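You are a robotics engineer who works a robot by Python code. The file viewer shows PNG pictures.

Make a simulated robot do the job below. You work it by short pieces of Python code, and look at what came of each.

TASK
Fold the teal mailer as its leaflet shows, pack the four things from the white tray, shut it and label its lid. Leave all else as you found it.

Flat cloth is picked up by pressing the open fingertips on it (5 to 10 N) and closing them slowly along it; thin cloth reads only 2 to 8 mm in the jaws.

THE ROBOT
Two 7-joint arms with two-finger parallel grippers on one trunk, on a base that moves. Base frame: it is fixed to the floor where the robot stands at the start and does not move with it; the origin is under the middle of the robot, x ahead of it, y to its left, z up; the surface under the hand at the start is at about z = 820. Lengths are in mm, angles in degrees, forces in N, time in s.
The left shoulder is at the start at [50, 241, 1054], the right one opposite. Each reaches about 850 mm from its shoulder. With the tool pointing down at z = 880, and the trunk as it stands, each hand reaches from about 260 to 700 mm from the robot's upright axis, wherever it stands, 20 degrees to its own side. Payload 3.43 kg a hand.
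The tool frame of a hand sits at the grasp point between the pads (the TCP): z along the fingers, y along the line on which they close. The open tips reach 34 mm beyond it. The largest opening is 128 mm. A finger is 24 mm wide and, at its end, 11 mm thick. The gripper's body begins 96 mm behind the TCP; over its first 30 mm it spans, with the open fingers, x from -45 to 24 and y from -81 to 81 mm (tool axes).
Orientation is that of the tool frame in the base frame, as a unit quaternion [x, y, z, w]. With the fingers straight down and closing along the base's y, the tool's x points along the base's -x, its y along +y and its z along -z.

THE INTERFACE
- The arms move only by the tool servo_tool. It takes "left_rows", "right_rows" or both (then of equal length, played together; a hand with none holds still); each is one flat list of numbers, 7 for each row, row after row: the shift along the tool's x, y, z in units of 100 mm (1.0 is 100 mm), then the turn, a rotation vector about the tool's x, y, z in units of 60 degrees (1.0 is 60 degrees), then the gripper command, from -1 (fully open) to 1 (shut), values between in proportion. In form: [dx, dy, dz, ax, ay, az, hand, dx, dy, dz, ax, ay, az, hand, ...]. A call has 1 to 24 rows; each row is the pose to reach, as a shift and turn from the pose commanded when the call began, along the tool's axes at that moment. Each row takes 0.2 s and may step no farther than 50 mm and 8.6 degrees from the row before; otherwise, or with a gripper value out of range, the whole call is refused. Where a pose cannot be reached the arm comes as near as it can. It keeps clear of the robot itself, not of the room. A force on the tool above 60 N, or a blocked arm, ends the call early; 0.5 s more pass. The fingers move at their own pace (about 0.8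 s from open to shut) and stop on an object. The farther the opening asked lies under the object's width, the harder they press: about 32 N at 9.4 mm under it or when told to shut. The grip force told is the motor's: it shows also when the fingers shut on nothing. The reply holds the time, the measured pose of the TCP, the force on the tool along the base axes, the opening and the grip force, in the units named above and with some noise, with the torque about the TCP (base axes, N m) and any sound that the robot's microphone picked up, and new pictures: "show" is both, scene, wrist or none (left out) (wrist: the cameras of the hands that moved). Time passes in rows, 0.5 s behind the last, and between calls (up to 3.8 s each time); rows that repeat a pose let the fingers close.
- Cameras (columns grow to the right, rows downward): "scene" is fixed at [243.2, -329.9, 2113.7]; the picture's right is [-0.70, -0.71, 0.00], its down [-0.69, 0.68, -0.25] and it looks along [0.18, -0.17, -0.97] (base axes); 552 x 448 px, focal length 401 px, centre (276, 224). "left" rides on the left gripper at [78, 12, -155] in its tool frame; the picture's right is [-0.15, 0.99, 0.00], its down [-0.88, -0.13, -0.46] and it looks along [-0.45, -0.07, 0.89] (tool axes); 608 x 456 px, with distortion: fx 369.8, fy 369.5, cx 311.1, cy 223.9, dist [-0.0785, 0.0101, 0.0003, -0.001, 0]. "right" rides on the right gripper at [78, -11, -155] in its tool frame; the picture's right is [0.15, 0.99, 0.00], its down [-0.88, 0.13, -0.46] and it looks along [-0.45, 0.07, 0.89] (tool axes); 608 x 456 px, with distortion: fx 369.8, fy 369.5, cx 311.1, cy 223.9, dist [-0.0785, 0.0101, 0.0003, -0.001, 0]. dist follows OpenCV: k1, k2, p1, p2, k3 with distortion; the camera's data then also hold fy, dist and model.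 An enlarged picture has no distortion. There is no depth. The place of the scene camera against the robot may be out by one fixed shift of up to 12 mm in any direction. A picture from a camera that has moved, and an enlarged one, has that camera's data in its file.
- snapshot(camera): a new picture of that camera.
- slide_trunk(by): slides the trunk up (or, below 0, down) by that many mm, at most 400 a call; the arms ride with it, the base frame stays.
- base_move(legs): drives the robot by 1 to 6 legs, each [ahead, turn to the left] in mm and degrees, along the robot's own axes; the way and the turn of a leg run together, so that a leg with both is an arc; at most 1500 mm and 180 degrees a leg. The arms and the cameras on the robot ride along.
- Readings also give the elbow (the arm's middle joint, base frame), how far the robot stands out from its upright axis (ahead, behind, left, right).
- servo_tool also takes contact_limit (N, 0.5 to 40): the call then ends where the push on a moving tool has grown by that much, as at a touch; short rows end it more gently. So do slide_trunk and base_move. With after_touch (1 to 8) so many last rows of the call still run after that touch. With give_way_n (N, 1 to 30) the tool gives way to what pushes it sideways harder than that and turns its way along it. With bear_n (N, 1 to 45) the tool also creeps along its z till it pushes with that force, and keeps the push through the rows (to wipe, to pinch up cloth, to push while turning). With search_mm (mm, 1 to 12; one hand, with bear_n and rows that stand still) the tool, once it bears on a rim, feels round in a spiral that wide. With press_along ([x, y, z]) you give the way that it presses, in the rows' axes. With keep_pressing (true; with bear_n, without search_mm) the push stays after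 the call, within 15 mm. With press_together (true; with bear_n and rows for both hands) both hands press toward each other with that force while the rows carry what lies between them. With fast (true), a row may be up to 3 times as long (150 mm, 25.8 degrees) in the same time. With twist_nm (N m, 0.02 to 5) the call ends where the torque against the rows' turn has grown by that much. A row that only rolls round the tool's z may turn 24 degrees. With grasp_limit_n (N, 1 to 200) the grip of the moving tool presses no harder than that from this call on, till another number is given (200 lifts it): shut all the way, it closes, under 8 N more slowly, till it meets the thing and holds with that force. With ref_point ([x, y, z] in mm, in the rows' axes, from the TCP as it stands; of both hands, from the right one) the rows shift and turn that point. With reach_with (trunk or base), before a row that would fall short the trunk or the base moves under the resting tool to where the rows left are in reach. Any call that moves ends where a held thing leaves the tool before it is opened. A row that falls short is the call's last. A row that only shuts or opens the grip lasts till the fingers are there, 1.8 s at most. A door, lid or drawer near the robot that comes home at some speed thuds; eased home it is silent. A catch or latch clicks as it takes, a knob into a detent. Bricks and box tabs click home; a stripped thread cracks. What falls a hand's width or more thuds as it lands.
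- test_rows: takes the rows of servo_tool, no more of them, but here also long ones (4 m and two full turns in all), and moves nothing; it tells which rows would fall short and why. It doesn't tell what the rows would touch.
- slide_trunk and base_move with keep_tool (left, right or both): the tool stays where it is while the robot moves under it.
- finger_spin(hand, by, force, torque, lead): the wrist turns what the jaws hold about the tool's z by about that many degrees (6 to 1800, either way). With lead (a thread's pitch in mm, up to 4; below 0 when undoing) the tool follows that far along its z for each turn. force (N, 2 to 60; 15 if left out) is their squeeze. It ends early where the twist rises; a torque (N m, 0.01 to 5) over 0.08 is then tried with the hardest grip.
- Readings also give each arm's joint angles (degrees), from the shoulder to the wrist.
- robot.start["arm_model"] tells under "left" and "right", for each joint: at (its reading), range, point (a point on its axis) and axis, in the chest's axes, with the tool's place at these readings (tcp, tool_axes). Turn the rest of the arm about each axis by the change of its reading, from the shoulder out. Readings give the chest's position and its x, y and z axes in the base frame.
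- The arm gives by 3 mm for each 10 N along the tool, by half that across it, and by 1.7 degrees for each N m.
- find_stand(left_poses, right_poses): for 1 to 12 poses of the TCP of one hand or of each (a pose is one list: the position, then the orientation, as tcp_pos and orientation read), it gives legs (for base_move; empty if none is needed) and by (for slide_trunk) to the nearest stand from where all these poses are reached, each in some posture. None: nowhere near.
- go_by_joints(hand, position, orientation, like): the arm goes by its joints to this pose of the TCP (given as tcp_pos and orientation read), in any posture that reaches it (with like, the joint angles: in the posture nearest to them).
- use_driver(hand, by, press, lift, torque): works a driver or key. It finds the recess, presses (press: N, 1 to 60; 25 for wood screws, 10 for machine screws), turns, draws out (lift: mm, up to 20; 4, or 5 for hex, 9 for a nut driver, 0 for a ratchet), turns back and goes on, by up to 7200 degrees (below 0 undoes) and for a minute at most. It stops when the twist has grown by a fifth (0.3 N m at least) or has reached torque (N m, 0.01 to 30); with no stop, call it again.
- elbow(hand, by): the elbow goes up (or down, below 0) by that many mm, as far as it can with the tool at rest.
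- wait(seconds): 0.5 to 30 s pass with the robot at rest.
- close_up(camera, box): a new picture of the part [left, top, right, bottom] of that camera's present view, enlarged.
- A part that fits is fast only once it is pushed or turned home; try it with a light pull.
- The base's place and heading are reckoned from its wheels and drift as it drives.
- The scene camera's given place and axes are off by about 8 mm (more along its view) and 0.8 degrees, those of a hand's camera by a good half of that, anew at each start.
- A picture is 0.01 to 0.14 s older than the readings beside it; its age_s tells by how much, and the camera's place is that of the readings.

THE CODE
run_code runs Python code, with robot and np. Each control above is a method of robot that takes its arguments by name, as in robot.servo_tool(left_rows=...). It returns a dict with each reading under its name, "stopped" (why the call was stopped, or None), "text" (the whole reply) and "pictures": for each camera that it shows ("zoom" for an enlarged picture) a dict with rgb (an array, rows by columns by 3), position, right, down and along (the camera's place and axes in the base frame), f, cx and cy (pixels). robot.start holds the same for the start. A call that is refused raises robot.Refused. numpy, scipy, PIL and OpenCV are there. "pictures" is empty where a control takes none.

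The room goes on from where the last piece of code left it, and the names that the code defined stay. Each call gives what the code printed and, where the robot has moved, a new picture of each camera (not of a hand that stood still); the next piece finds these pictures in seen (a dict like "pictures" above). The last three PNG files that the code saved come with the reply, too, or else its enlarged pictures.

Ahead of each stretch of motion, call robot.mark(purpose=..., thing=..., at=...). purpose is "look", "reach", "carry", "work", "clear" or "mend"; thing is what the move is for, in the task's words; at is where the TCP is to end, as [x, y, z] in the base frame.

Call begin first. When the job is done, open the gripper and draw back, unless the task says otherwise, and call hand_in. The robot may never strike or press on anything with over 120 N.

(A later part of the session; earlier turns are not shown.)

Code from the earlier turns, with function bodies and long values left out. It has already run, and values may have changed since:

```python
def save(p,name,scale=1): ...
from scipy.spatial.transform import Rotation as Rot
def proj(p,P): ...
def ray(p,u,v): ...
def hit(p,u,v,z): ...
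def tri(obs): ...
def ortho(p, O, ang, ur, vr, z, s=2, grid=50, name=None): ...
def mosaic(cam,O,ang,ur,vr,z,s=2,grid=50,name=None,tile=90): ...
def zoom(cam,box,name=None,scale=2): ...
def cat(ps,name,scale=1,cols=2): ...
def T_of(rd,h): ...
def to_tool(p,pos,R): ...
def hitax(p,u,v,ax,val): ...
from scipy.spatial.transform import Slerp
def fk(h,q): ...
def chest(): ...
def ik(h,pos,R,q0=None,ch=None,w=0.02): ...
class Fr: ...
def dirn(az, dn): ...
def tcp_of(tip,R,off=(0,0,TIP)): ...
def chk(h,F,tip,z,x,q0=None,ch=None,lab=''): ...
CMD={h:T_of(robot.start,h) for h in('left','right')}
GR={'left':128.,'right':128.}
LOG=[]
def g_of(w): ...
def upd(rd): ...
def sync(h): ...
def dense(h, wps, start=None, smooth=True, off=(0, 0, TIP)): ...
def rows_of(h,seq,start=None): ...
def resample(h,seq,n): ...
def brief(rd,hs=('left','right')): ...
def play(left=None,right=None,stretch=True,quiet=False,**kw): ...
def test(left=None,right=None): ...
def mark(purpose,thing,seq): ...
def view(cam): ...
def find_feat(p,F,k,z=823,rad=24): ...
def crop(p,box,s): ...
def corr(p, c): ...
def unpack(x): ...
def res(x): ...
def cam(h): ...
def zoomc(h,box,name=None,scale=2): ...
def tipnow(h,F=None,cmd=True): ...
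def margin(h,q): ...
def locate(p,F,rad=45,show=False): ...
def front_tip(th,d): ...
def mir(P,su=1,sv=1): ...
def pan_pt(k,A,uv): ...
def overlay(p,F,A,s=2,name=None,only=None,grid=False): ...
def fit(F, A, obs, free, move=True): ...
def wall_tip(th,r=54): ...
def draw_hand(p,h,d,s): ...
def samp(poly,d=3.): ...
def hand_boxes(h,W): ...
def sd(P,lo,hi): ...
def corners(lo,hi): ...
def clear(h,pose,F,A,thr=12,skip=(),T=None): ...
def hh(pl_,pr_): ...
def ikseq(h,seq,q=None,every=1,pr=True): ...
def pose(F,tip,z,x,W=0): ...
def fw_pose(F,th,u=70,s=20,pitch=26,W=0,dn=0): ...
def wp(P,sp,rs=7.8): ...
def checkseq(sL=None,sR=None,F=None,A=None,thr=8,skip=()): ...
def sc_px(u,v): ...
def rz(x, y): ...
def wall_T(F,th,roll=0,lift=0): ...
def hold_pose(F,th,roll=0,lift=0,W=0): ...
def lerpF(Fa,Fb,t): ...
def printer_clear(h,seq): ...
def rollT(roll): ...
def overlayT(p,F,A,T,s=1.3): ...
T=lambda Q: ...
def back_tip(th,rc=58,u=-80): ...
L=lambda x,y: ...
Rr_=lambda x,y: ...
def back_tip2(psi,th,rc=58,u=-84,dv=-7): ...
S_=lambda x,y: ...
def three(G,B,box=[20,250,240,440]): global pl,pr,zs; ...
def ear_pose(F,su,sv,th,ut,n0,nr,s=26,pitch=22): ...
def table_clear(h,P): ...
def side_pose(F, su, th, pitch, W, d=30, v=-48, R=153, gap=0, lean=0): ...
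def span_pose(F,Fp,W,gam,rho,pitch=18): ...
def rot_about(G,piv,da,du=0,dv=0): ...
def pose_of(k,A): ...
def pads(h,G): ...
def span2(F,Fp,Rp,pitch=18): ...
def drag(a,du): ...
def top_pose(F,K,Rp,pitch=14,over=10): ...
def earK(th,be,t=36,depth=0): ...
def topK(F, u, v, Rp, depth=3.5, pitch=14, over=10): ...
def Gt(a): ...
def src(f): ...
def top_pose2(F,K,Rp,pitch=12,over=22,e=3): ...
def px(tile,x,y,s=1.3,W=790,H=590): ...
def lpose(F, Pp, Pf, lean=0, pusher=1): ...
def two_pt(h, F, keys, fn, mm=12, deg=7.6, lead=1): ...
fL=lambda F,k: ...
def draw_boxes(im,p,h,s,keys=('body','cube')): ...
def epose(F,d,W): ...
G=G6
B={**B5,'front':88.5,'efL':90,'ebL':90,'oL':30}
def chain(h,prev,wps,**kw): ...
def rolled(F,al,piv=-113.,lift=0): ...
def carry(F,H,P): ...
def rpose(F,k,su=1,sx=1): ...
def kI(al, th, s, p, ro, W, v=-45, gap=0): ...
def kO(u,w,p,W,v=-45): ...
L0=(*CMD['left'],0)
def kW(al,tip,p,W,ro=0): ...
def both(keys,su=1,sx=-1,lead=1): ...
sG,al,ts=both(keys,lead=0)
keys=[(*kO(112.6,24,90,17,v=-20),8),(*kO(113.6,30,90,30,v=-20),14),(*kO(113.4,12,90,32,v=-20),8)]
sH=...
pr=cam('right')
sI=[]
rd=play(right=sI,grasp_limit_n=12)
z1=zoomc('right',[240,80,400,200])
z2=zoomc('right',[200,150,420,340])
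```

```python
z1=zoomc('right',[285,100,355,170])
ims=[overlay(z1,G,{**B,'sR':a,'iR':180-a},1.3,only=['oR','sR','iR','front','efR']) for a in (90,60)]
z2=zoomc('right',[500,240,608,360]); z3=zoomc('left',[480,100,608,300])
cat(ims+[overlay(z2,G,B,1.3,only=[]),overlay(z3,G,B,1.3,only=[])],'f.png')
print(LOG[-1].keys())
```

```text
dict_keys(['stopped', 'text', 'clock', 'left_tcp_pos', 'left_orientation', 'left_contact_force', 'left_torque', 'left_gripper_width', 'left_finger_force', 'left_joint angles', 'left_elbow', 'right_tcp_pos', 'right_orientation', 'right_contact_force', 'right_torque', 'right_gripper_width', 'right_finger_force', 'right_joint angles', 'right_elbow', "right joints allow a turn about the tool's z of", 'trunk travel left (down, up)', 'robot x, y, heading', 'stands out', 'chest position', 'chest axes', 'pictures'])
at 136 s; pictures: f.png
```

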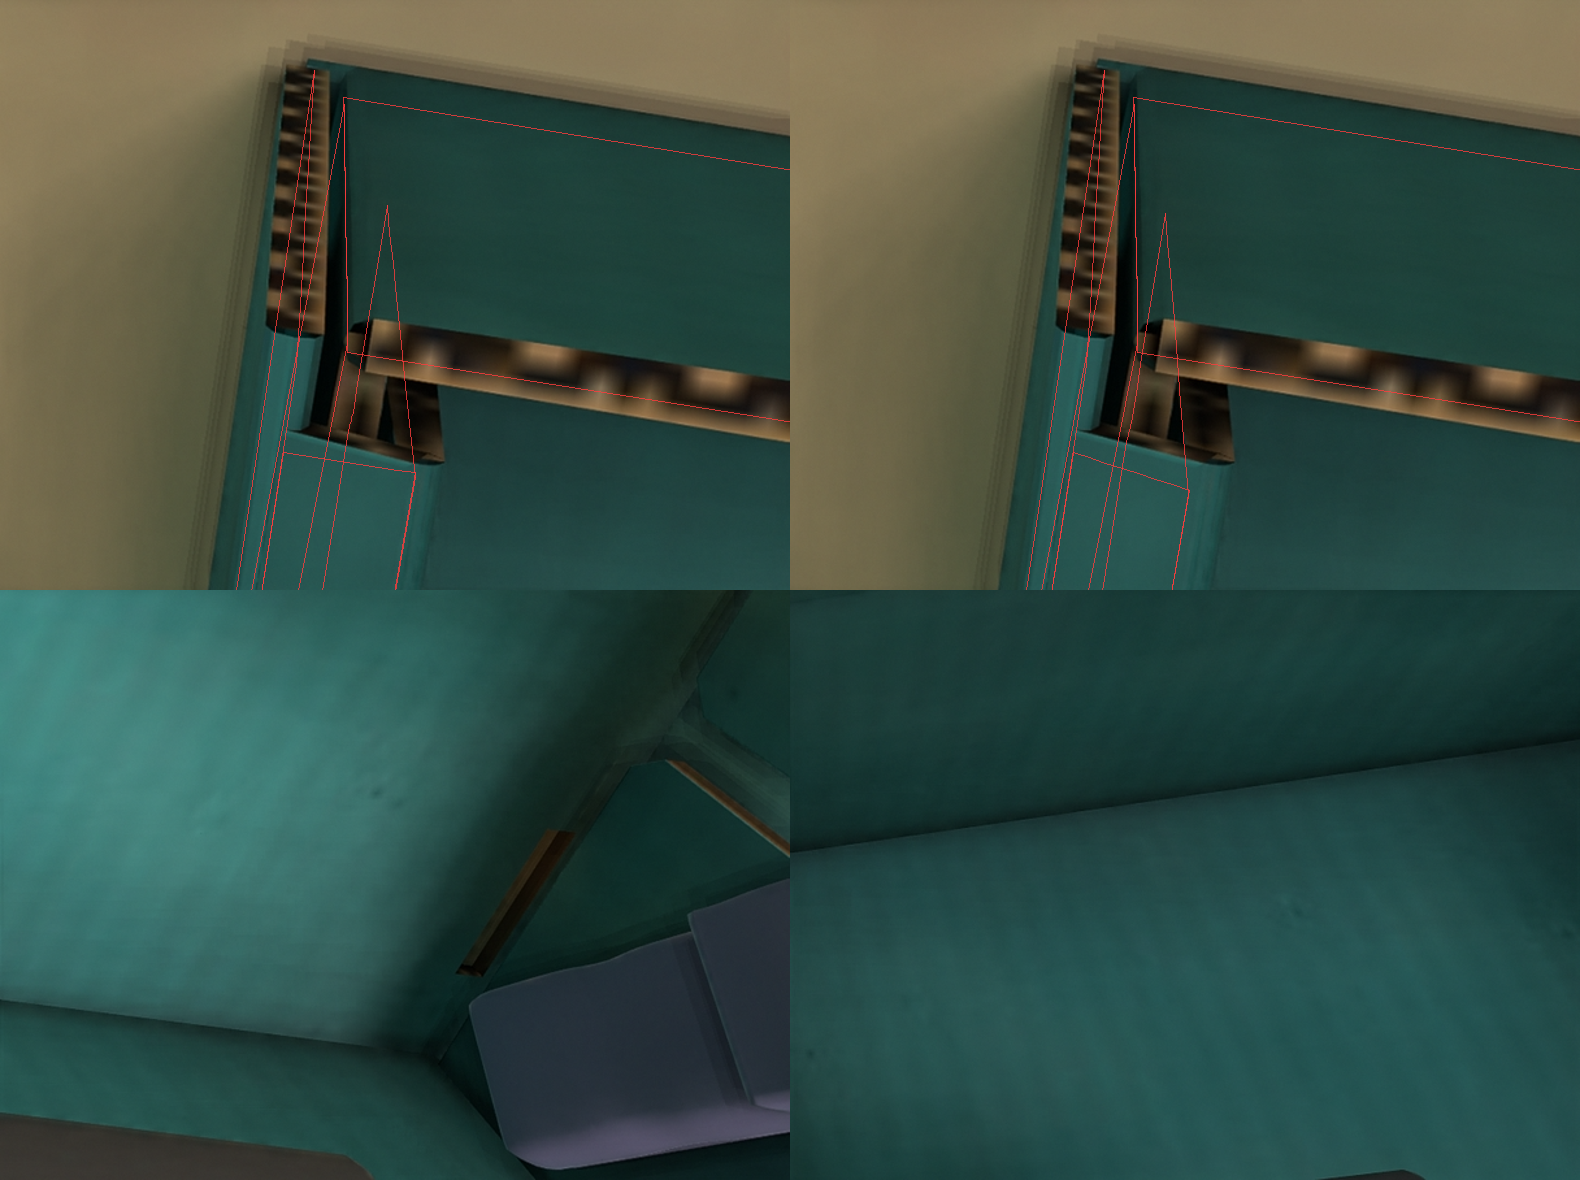

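```python
def kIn(u,w,p,W,v=-20):
    pp=np.radians(p); return (0,u+W/2*np.sin(pp),v,w-W/2*np.cos(pp),p,90,W)
Pa=rpose(G,kO(113.4,14,90,8.8,v=-20),1,-1)
sJ=[(Pa[0],Pa[1],0),(Pa[0],Pa[1],17)]
for k,Wc in [(kIn(101,14,92.5,19),23),(kIn(103,13.5,95,24),28),(kIn(106,13,96,28),28),(kIn(109,12,96,28),28),(kIn(110.5,9,96,28),28),(kIn(110.5,6,96,28),28)]:
    P=rpose(G,k,1,-1); sJ.append((P[0],P[1],Wc))
print(min(hh(L0,s) for s in sJ))
mark('work','teal mailer right inner wall',sJ); rd=play(right=sJ,grasp_limit_n=200)
print(pads('right',G),rd['left_contact_force'])
z1=zoomc('right',[240,80,400,200]); z2=zoomc('right',[200,150,420,340])
cat([overlay(z1,G,B,1.3,only=[]),overlay(z2,G,B,1.3,only=[])],'f.png')
```

```text
(83, 'body', 'body')
t=137.9 stopped=None
  left tip [-126.3   57.9   20.6] cmd-meas [-2.8  1.3 -0.2] dR 0.1 F [6.2 2.2 2.9] T [-0.18  0.23  0.3 ] w 2.2 gf 32.0 q [  92.   37. -105.  131. -155.   83.   99.]
  right tip [ 95.2 -38.1  10. ] cmd-meas [ 1.9  0.7 -2.6] dR 0.8 F [-6.   1.9  3.5] T [0.02 0.25 0.  ] w 28.5 gf 3.8 q [ 107.   30. -102.  103.  -78.   88. -103.]
   ["right joints allow a turn about the tool's z of: [290.0, -70.0]"]
(array([136.3, -20.7,  11.4]), array([108. , -20.7,   8.7])) [2.2, -6.2, 2.9]
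at 138 s; pictures: scene, right, left, f.png
```

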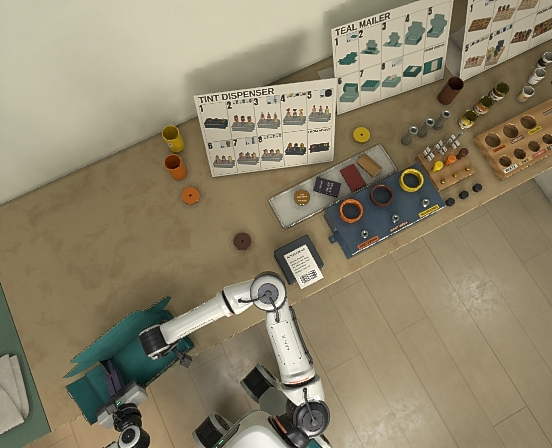

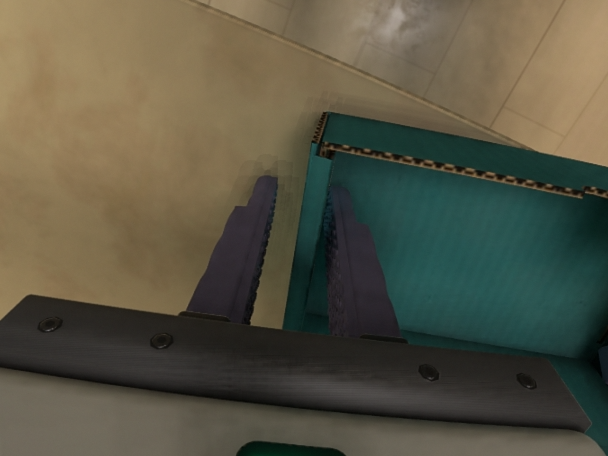

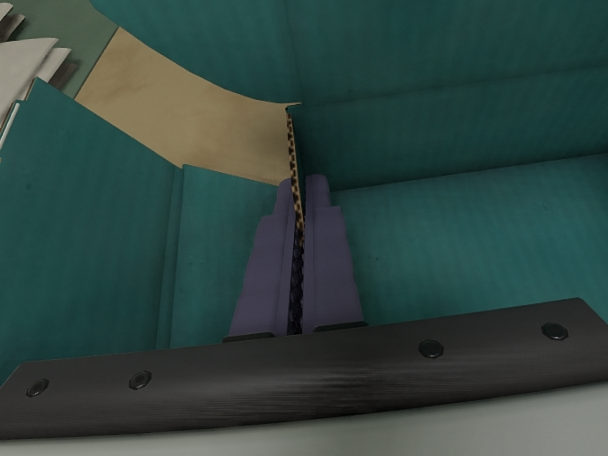

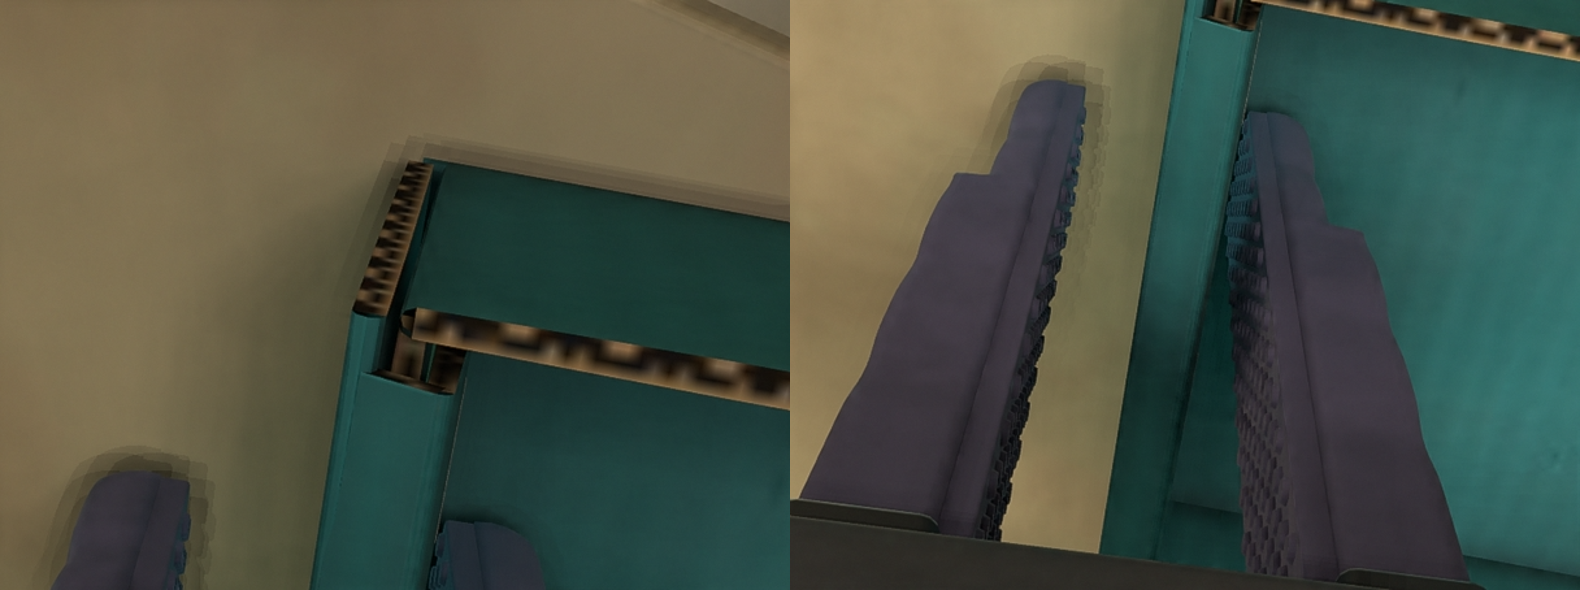

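```python
Gs=G.shifted(3.1,-1,0)
z1=zoomc('right',[300,135,370,205]); z2=zoomc('right',[280,260,360,340])
cat([overlay(z1,Gs,B,1.3,only=[]),overlay(z1,Gs,{**B,'sR':75,'iR':105},1.3,only=['oR','sR','iR','floor']),overlay(z2,Gs,B,1.3,only=[])],'f.png')
```

```text
at 138 s; pictures: f.png
```

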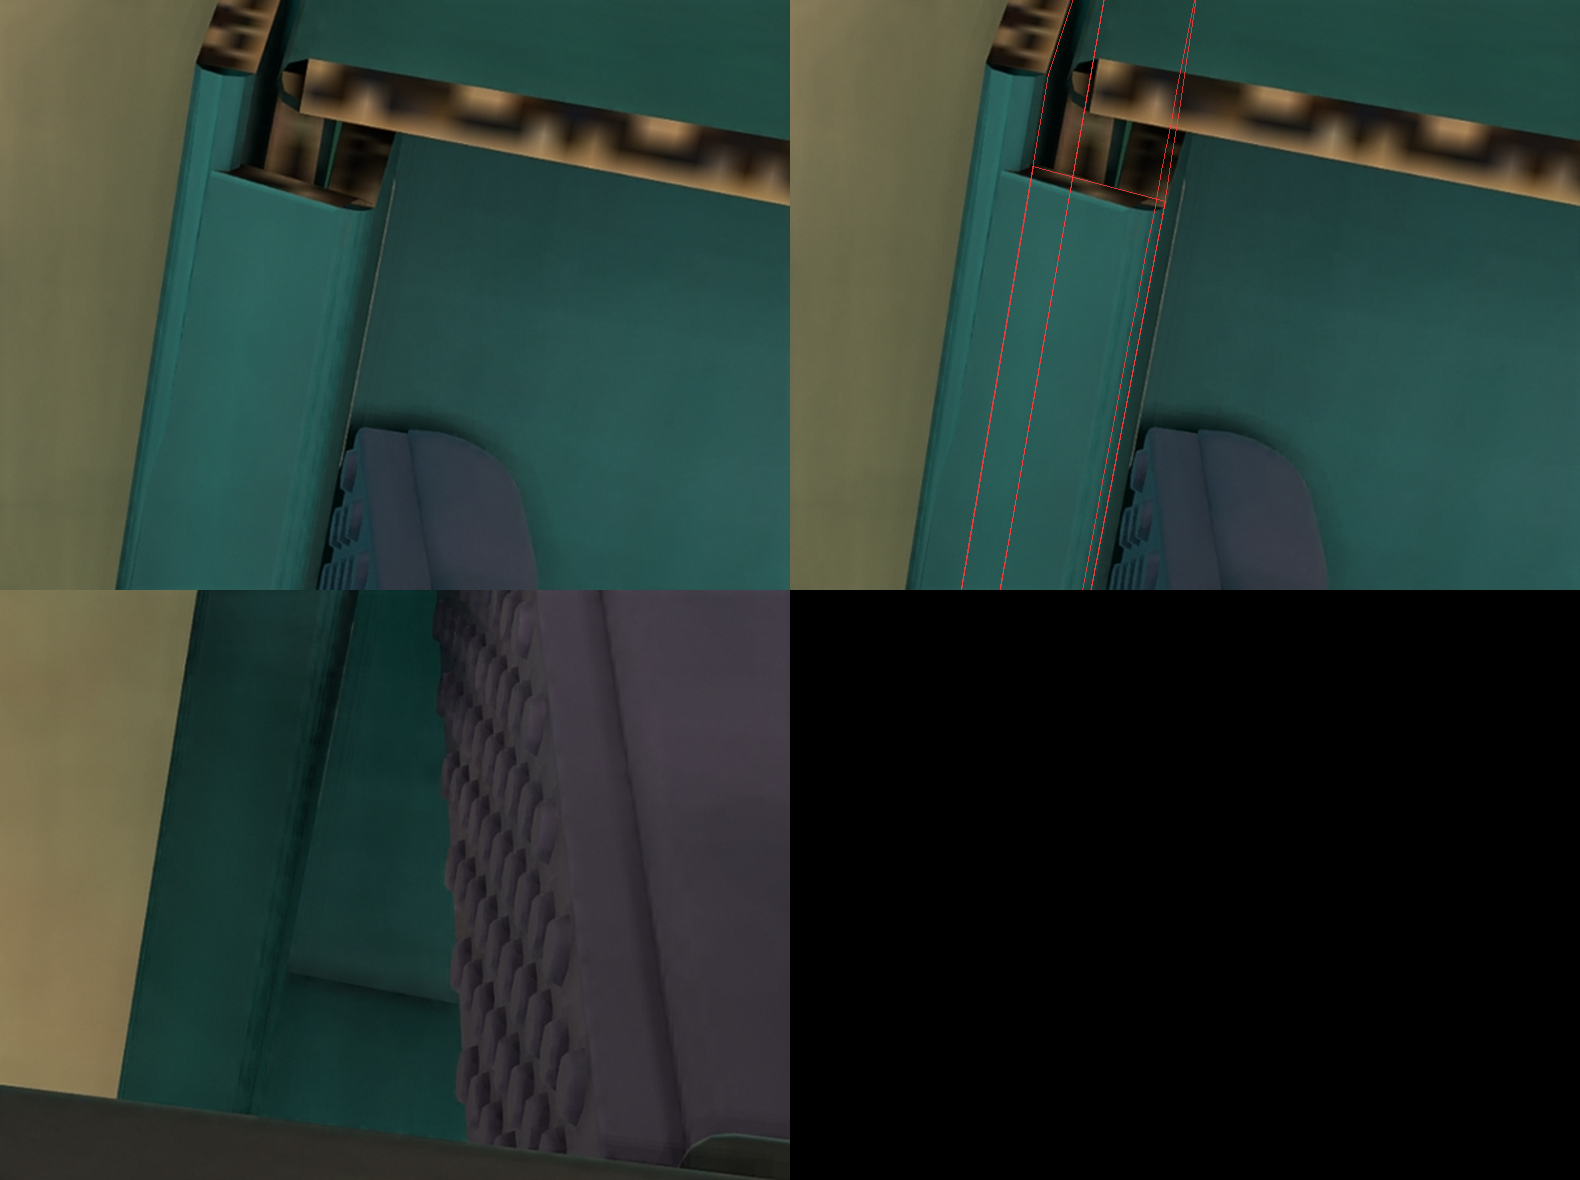

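```python
sK=[]
for k,Wc in [(kIn(106.5,12,96,28),24),(kIn(104.5,18,94,23),18),(kIn(104,25,92,17),13),(kIn(103,31,90.7,12),13)]:
    P=rpose(G,k,1,-1); sK.append((P[0],P[1],Wc))
sK.append((P[0],P[1],0))
for w in (26,20,14,8,3,-1):
    P=rpose(G,kIn(104.7,w,90.7,8.8),1,-1); sK.append((P[0],P[1],0))
mark('work','teal mailer right inner wall',sK); rd=play(right=sK,grasp_limit_n=14)
print(pads('right',G),rd['left_contact_force'])
z1=zoomc('right',[285,100,355,170]); z2=zoomc('right',[200,150,420,340])
cat([overlay(z1,G,B,1.3,only=[]),overlay(z2,G,B,1.3,only=[])],'f.png')
```

```text
t=141.1 stopped=None
  left tip [-128.8   56.9   20.1] cmd-meas [-0.3  2.3  0.4] dR 0.2 F [0.8 1.3 5.3] T [-0.81  0.14  0.  ] w 2.2 gf 31.8 q [  92.   37. -105.  131. -155.   83.   99.]
  right tip [ 82.6 -35.8  10.9] cmd-meas [ -0.4   0.1 -11.8] dR 0.8 F [ 5.3 -0.5 25.7] T [ 0.09 -0.16  0.  ] w 9.6 gf 18.3 q [ 106.   32. -100.  104.  -78.   86. -104.]
   ["right joints allow a turn about the tool's z of: [290.0, -70.0]", 'heard: click, click']
(array([114.2, -19.7,  10.9]), array([104.6, -19.7,  10.9])) [1.3, -0.8, 5.3]
at 141 s; pictures: scene, right, f.png
```

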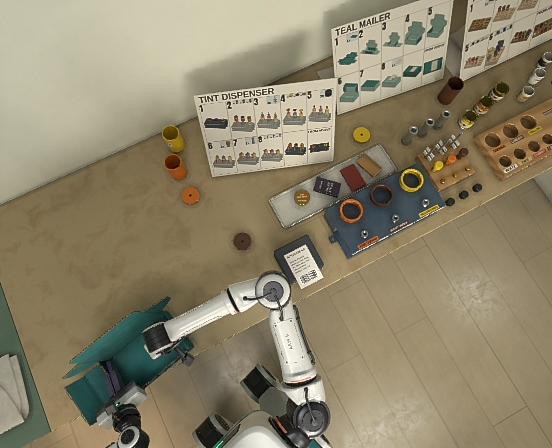

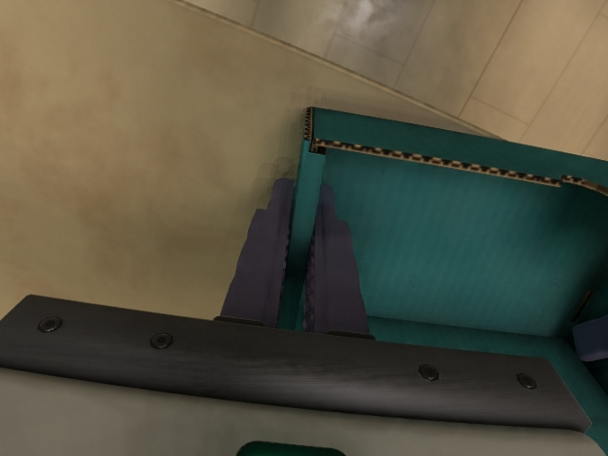

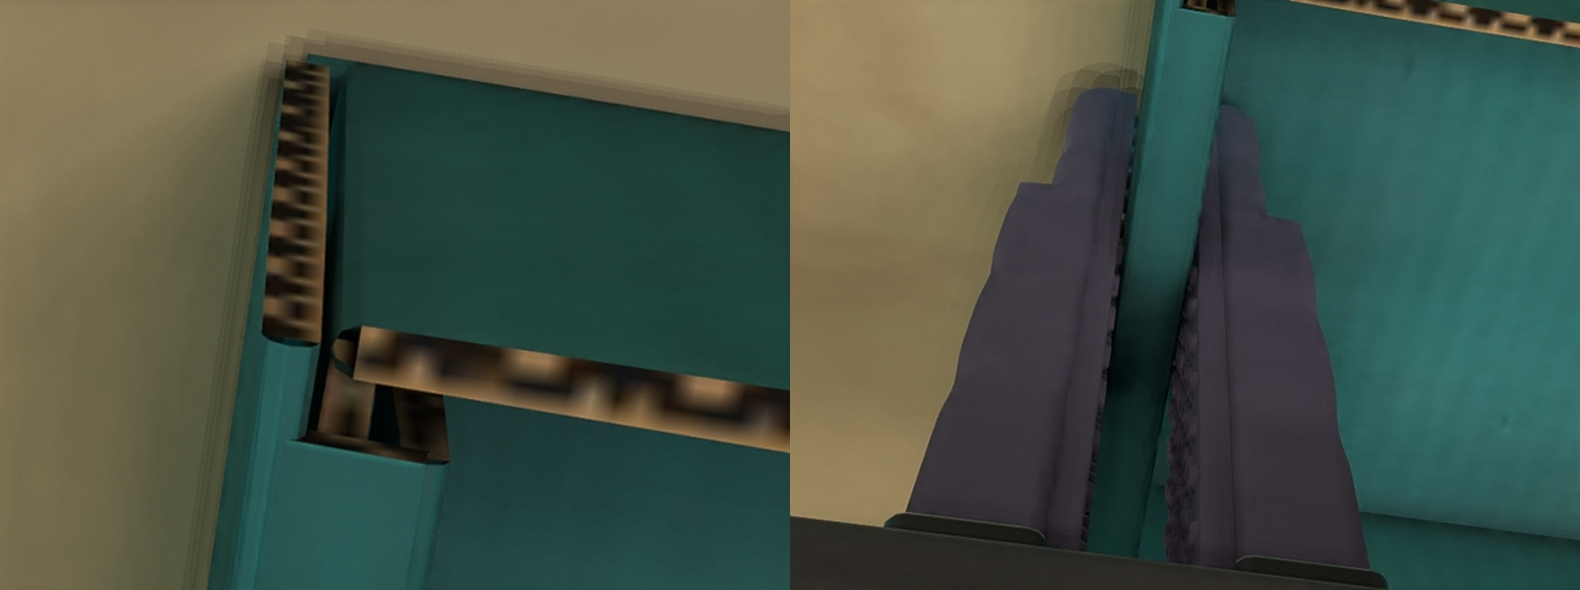

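```python
B.update(sR=90,iR=90,front=89.5,back=90,efR=90,ebR=90)
Rhold=rpose(G,kIn(104.8,8.7,90.5,8.8),1,-1); Rhold=(Rhold[0],Rhold[1],0)
p0,R0=CMD['left']
kL0=kI(0,36,60,25,90,5.5,v=-41,gap=7); PL=rpose(G,kL0,-1,1); print(np.round(kL0,1))
sl=Slerp([0,1],Rot.concatenate([R0,PL[1]])); print(np.degrees((R0.inv()*PL[1]).magnitude()))
GR['left']=15
W_=[(G.P(-110,38,64),R0,15,26),(G.P(-116,10,104),sl([0.1])[0],12,26),(G.P(-150,-70,118),sl([0.5])[0],5.5,30),(G.P(-190,-100,75),sl([0.85])[0],5.5,30),(G.P(-197,-78,34),PL[1],5.5,24),wp(PL,20)]
sL=[(p0,R0,15)]+dense('left',W_); GR['left']=0
checkseq(sL=sL,F=G,A=B,thr=12); r=test(left=sL)
```

```text
[  0.  170.9 -41.   18.6  25.   90.    5.5]
83.73839875743994
left n 18 worst err 0.0 min margin 3 end [ 79.  66. -93.  90. -27.  67.  -4.] elbow [ 188.  517. 1023.] wrist [461. 412. 954.]
   0 left [(-4.3, 'cube', 'front'), (-3.3, 'cube', 'efL'), (-1.7, 'tip-', 'oL'), (-0.7, 'body', 'front')]
   1 left [(6.2, 'tip+', 'ebL'), (6.4, 'tip-', 'ebL'), (7.7, 'fin+', 'ebL'), (7.9, 'fin-', 'ebL')]
   2 left [(6.0, 'tip+', 'ebL'), (6.2, 'tip-', 'ebL')]
   16 left [(9.6, 'tip-', 'table')]
   17 left [(6.0, 'tip+', 'oL'), (6.2, 'tip-', 'table'), (8.5, 'tip+', 'sL')]
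hands apart (84, 'body', 'body', 1)
every row is in reach
at 141 s; pictures: scene
```

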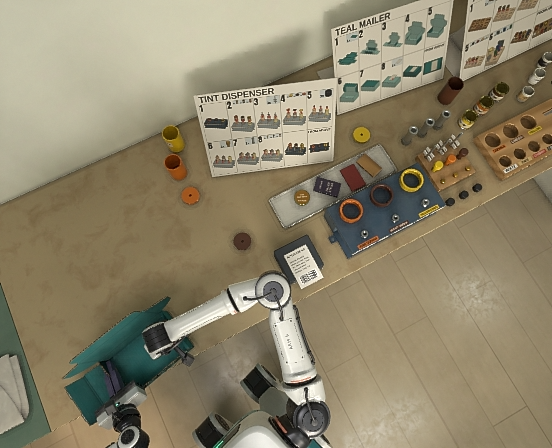

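```python
kL0=kI(0,36,65,25,90,5.5,v=-41,gap=7); PL=rpose(G,kL0,-1,1)
W_[-1]=wp(PL,20); GR['left']=15; sL=[(p0,R0,15)]+dense('left',W_); GR['left']=0
print(clear('left',PL,G,B,12))
mark('reach','teal mailer left side wall',sL); rd=play(left=sL,right=[Rhold]*len(sL))
print(pads('right',G))
three(G,B)
```

```text
[(6.0, 'tip+', 'oL'), (7.6, 'tip+', 'sL'), (9.1, 'tip-', 'table'), (11.5, 'tip+', 'iL')]
t=145.1 stopped=None
  left tip [-199.8  -30.2   22.3] cmd-meas [-2.8  0.3 -0.8] dR 0.3 F [-1.2  0.4  0.5] T [-0.01  0.01 -0.01] w 5.0 gf 0.1 q [ 80.  67. -94.  91. -26.  68.  -4.]
  right tip [ 81.9 -35.8  10.6] cmd-meas [ 0.4  0.  -1.9] dR 0.6 F [0.3 0.1 6.1] T [0.25 0.04 0.03] w 9.2 gf 16.7 q [ 106.   32. -100.  105.  -78.   85. -104.]
   ["left joints allow a turn about the tool's z of: [180.0, -190.0]", "right joints allow a turn about the tool's z of: [300.0, -70.0]"]
(array([113.3, -19.7,  10.6]), array([104.1, -19.7,  10.6]))
at 145 s; pictures: scene, left, f.png
```

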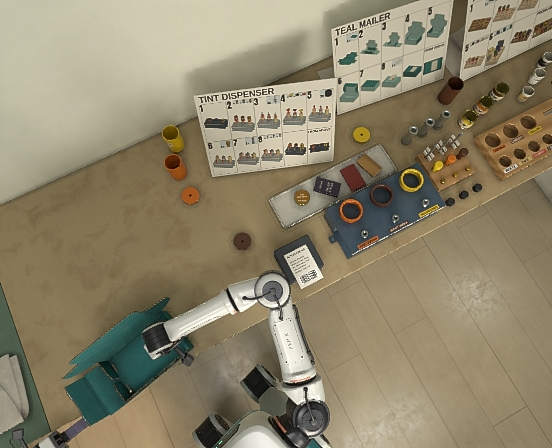

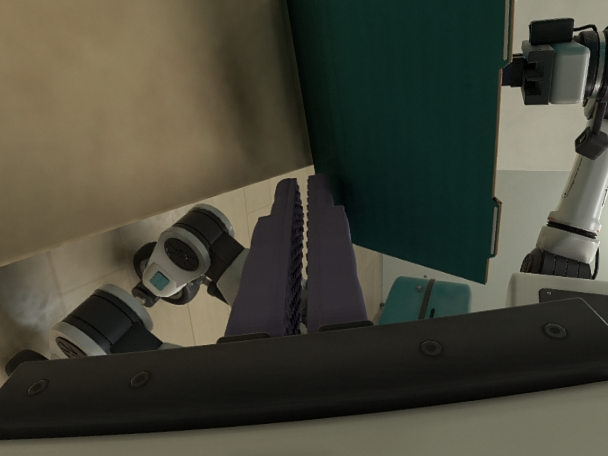

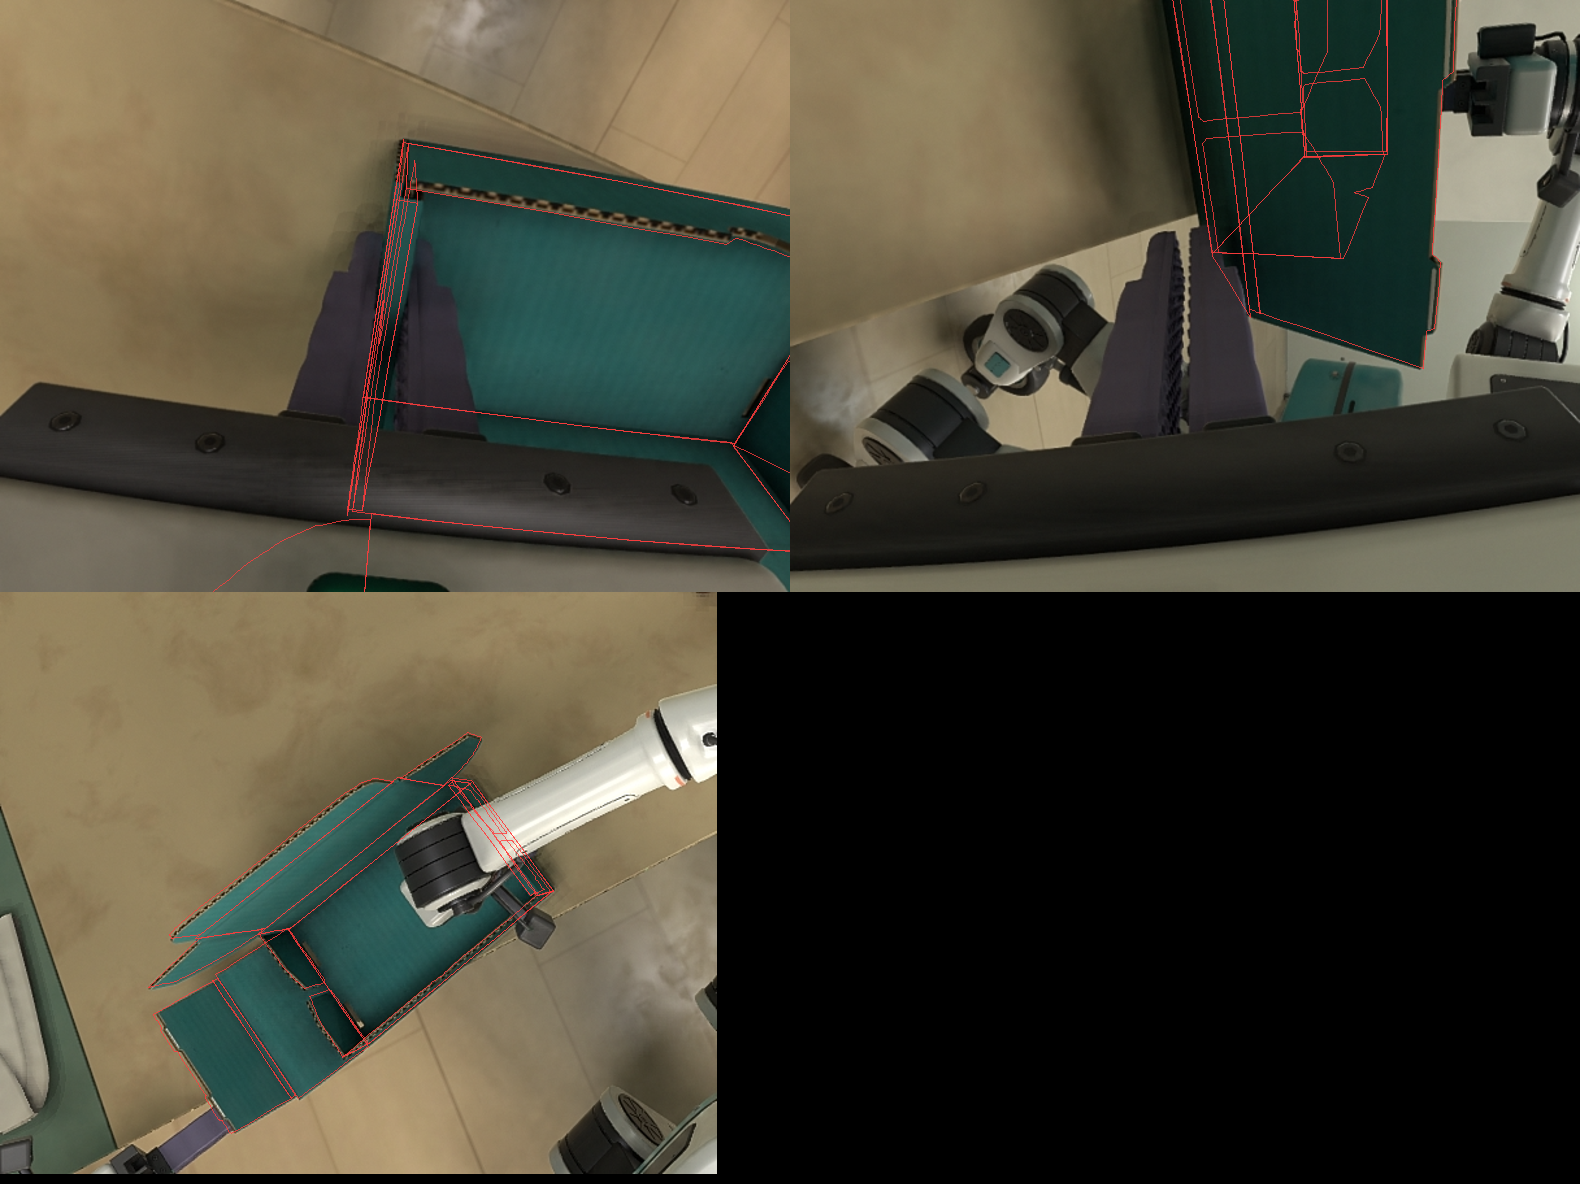

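```python
v_=-41
keys=[(*kL0,10),(*kI(0,42,62,26,90,5.5,v=v_),12),(*kI(0,58,62,27,90,5.5,v=v_),14),(*kI(0,72,76,28,90,20,v=v_),14),(*kI(0,87,104,31,90,46,v=v_),14),(*kO(114,58,39,56,v=v_),13),(*kO(113.5,52,60,52,v=v_),12),(*kO(113.3,49,80,45,v=v_),12),(*kO(113.3,35,90,36,v=v_),10),(*kO(114,20,90,34,v=v_),10)]
sM,al,ts=both(keys,su=-1,sx=1); print(len(sM),ts.round(1),[round(s[2]) for s in sM]); ikseq('left',sM)
print(min(hh(s,Rhold) for s in sM)); print(min([c for s in sM for c in clear('left',s,G,B,20,skip=('oL','sL','iL','efL','ebL','floor')) if c[2]!='table'] or [0]))
r=test(left=sM[::2])
if 'every row' in r['text']:
    mark('work','teal mailer left side wall',sM); rd=play(left=sM)
    B.update(oL=90,sL=75,iL=80); print(pads('left',G),rd['right_contact_force'])
    three(G,B)
```

```text
20 [0.9 1.6 2.4 3.  3.3 3.7 4.1 4.3 4.6 4.8 5.3 5.6 5.9 6.2 6.6 7.  7.4 7.8
 8.3 9. ] [6, 9, 19, 29, 38, 47, 51, 53, 55, 56, 54, 53, 51, 48, 45, 41, 37, 35, 34, 34]
left n 20 worst err 0.0 min margin 36 end [ 116.   27. -111.  103.  -69.   77.   64.] elbow [ 310.  364. 1170.] wrist [ 431.   95. 1111.]
(70, 'body', 'body')
(13.8, 'cam', 'dL')
every row is in reach
t=149.7 stopped=stopped in row 20 (left hand): the held thing left the tool; the commanded pose is now the measured one
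  left tip [-126.4  -36.9   26. ] cmd-meas [0. 0. 0.] dR 0.0 F [-0.1  0.4  0.1] T [ 0.02  0.01 -0.01] w 35.1 gf 1.9 q [ 117.   27. -111.  103.  -69.   77.   64.]
  right tip [ 84.1 -36.3  11.4] cmd-meas [-1.9  0.5 -2.7] dR 0.6 F [ 1.  -0.4 -0.1] T [-0.02  0.27  0.03] w 9.2 gf 16.9 q [ 106.   32. -100.  105.  -78.   85. -104.]
   ["left joints allow a turn about the tool's z of: [240.0, -130.0]", 'stopped in row 20 (left hand): the held thing left the tool; the commanded pose is now the measured one']
(array([-116.1,  -40.9,   26. ]), array([-81. , -40.7,  26. ])) [-0.4, -1.0, -0.1]
at 150 s; pictures: scene, left, f.png
```

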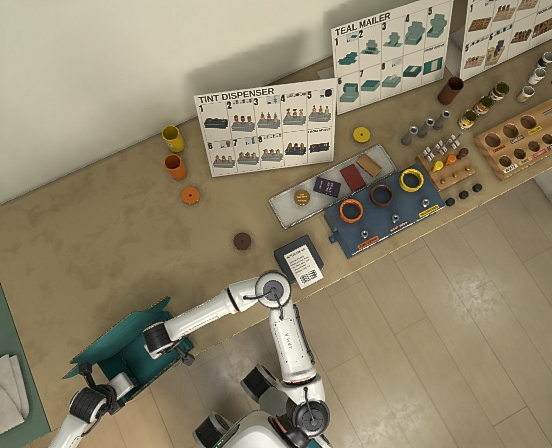

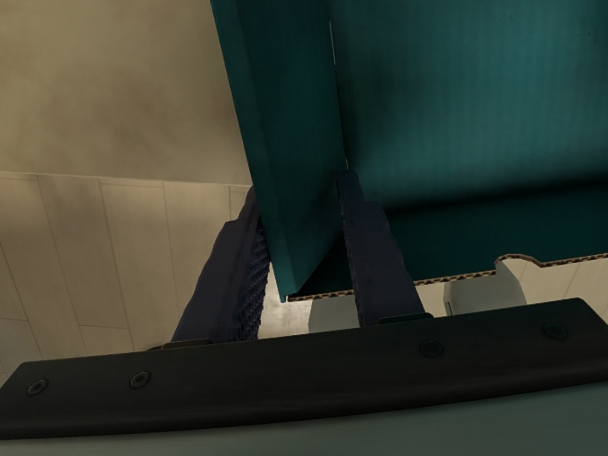

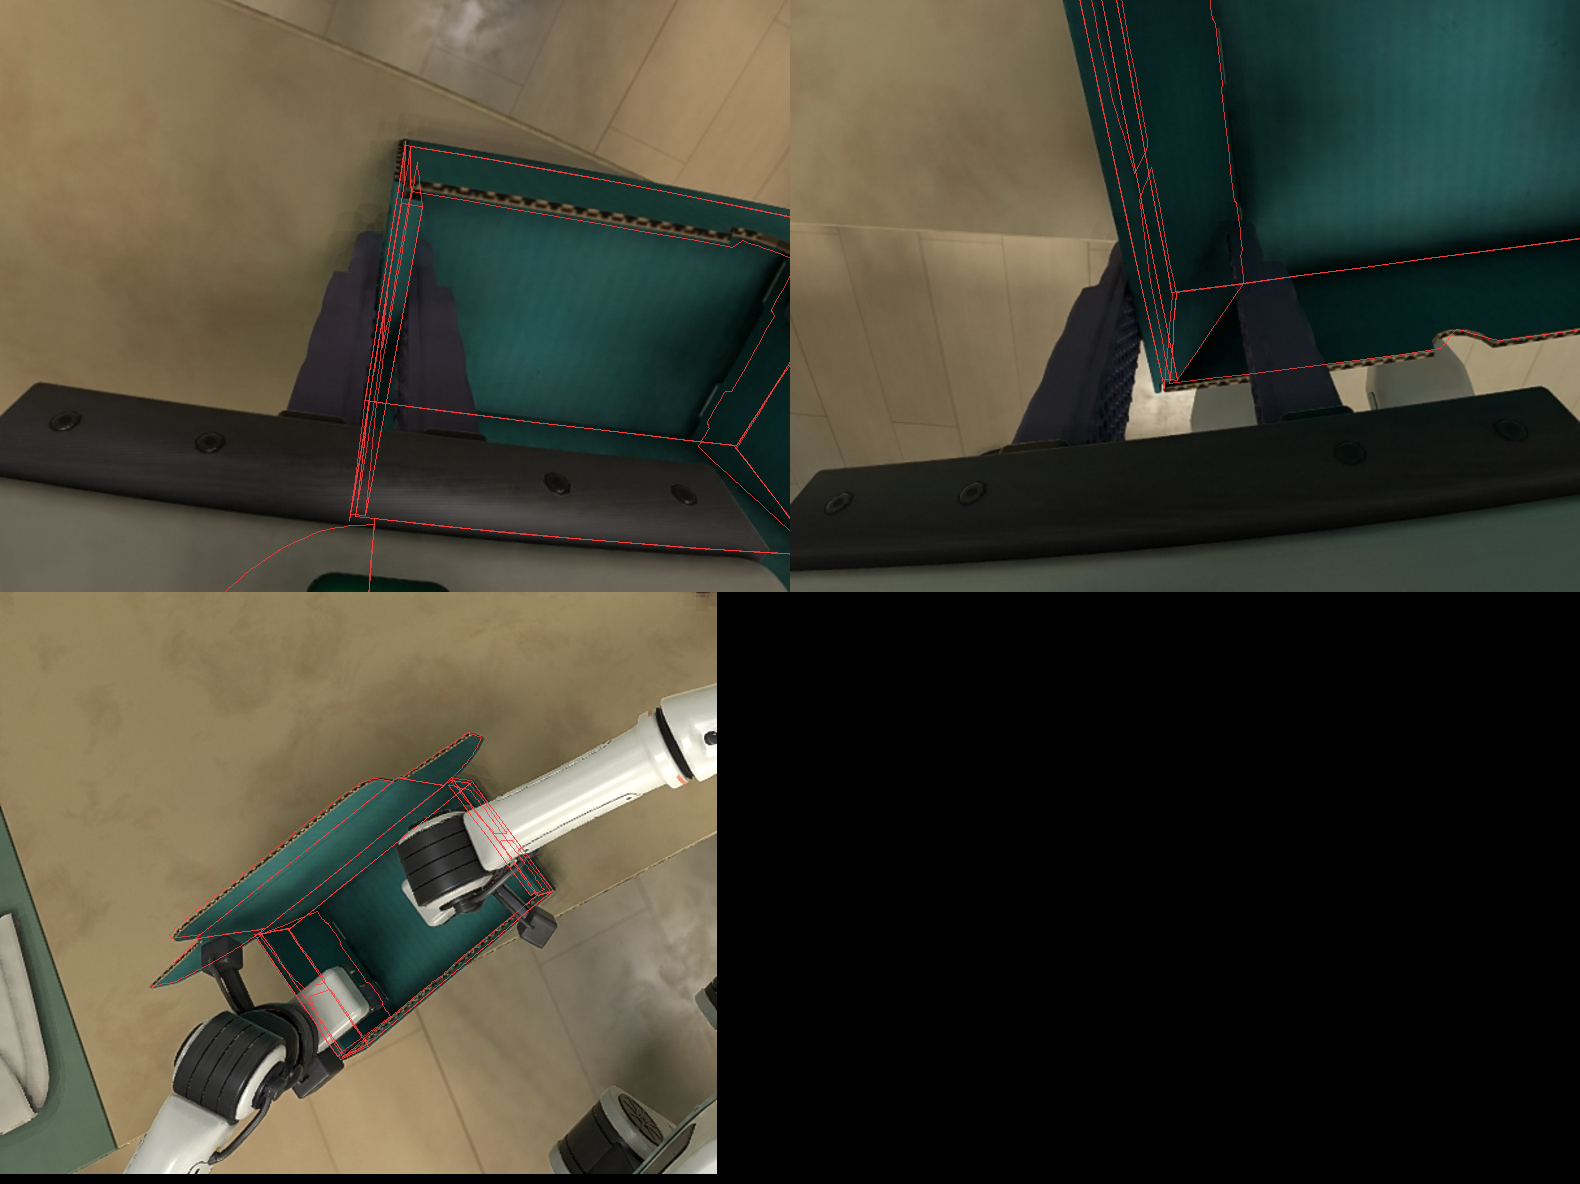

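```python
GR['left']=34
sN=[]
for w,W,Wc in [(20,34,33),(19,33,27),(19.5,27,21),(20.5,21,15),(21.5,15,11),(22,11,11)]:
    P=rpose(G,kO(114.3,w,90.6,W,v=v_),-1,1); sN.append((P[0],P[1],Wc))
P=rpose(G,kO(114.6,22,90.6,9.4,v=v_),-1,1); sN[-1]=(P[0],P[1],11); sN.append((P[0],P[1],0))
for w in (17,11,6,1,-3):
    P=rpose(G,kO(114.6,w,90.6,9.4,v=v_),-1,1); sN.append((P[0],P[1],0))
mark('work','teal mailer left inner wall',sN); rd=play(left=sN,grasp_limit_n=14)
print(pads('left',G),rd['right_contact_force'])
B.update(sL=90,iL=90); three(G,B)
```

```text
t=153.3 stopped=None
  left tip [-133.3  -35.2    4.3] cmd-meas [-4.1 -0.5 -7.4] dR 0.7 F [ 2.5  0.4 11.1] T [ 0.06 -0.3   0.01] w 17.8 gf 9.1 q [ 114.   28. -112.  104.  -72.   76.   64.]
  right tip [ 82.6 -35.8  11.6] cmd-meas [-0.4  0.  -2.9] dR 0.6 F [-1.8 -0.8 -2. ] T [0.07 0.17 0.01] w 9.2 gf 16.9 q [ 106.   32. -100.  105.  -78.   85. -104.]
   ["left joints allow a turn about the tool's z of: [240.0, -130.0]"]
(array([-114.5,  -39.8,    4.3]), array([-96.7, -39.8,   4.3])) [-0.8, 1.8, -2.0]
at 153 s; pictures: scene, left, f.png
```

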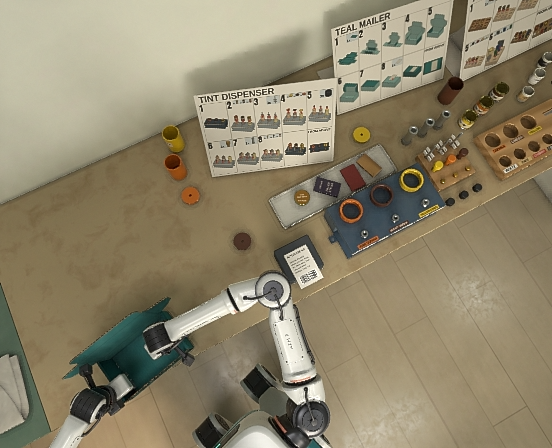

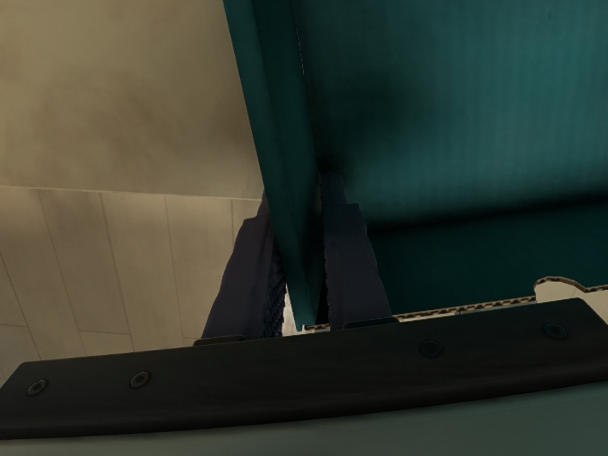

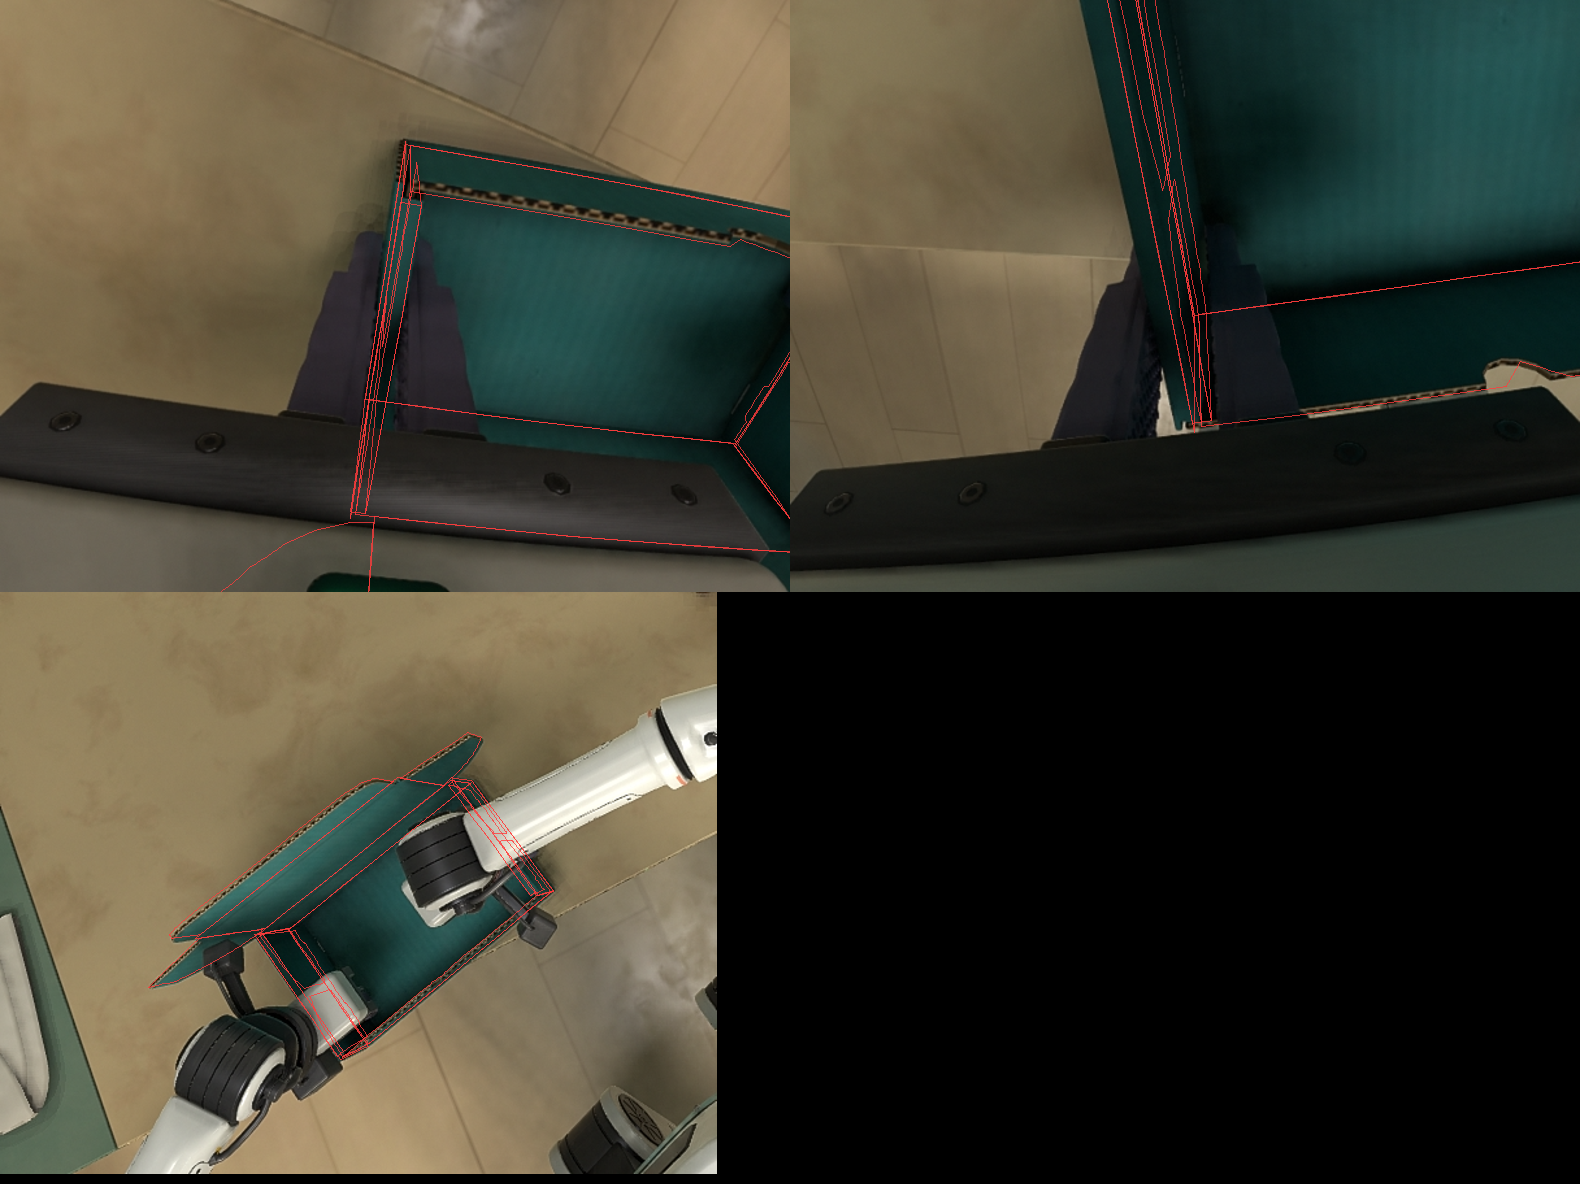

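```python
def LP(u,w,W,Wc,p=90.6):
    P=rpose(G,kO(u,w,p,W,v=v_),-1,1); return (P[0],P[1],Wc)
sO=[LP(114.5,4.5,18,0),LP(114.5,4.5,18,25),LP(114.7,10,24,25),LP(114.7,15,24,18),LP(114.7,15,18,11),LP(114.7,15.5,11,0),LP(114.6,15.5,9.4,0),LP(114.6,15.5,9.4,0)]
mark('mend','teal mailer left inner wall',sO); rd=play(left=sO,grasp_limit_n=200)
print(pads('left',G),rd['right_contact_force'])
if rd['left_gripper_width']<10.5 and 'click, click' not in rd['text']:
    sP=[LP(114.6,w,9.4,0) for w in (10,4,-2,-7,-11)]
    mark('work','teal mailer left inner wall',sP); rd=play(left=sP)
    print(pads('left',G),rd['right_contact_force'])
z1=zoomc('right',[500,170,608,350]); z2=zoomc('left',[200,0,400,340])
cat([overlay(z1,G,B,1.3,only=[]),overlay(z2,G,B,1.3,only=[])],'f.png')
```

```text
t=155.5 stopped=None
  left tip [-136.8  -34.5   14.6] cmd-meas [-1.1 -1.4  0.8] dR 0.3 F [-3.6  0.3  0. ] T [0.02 0.14 0.03] w 8.8 gf 31.8 q [ 115.   28. -112.  103.  -70.   78.   64.]
  right tip [ 84.3 -36.1  11.5] cmd-meas [-2.2  0.3 -2.8] dR 0.7 F [3.1 0.8 1.3] T [-0.02  0.33 -0.01] w 9.2 gf 17.1 q [ 106.   32. -100.  105.  -78.   85. -104.]
   ["left joints allow a turn about the tool's z of: [240.0, -130.0]", 'heard: click, click']
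(array([-113.5,  -39.4,   14.7]), array([-104.7,  -39.4,   14.5])) [0.8, -3.1, 1.3]
at 156 s; pictures: scene, left, f.png
```

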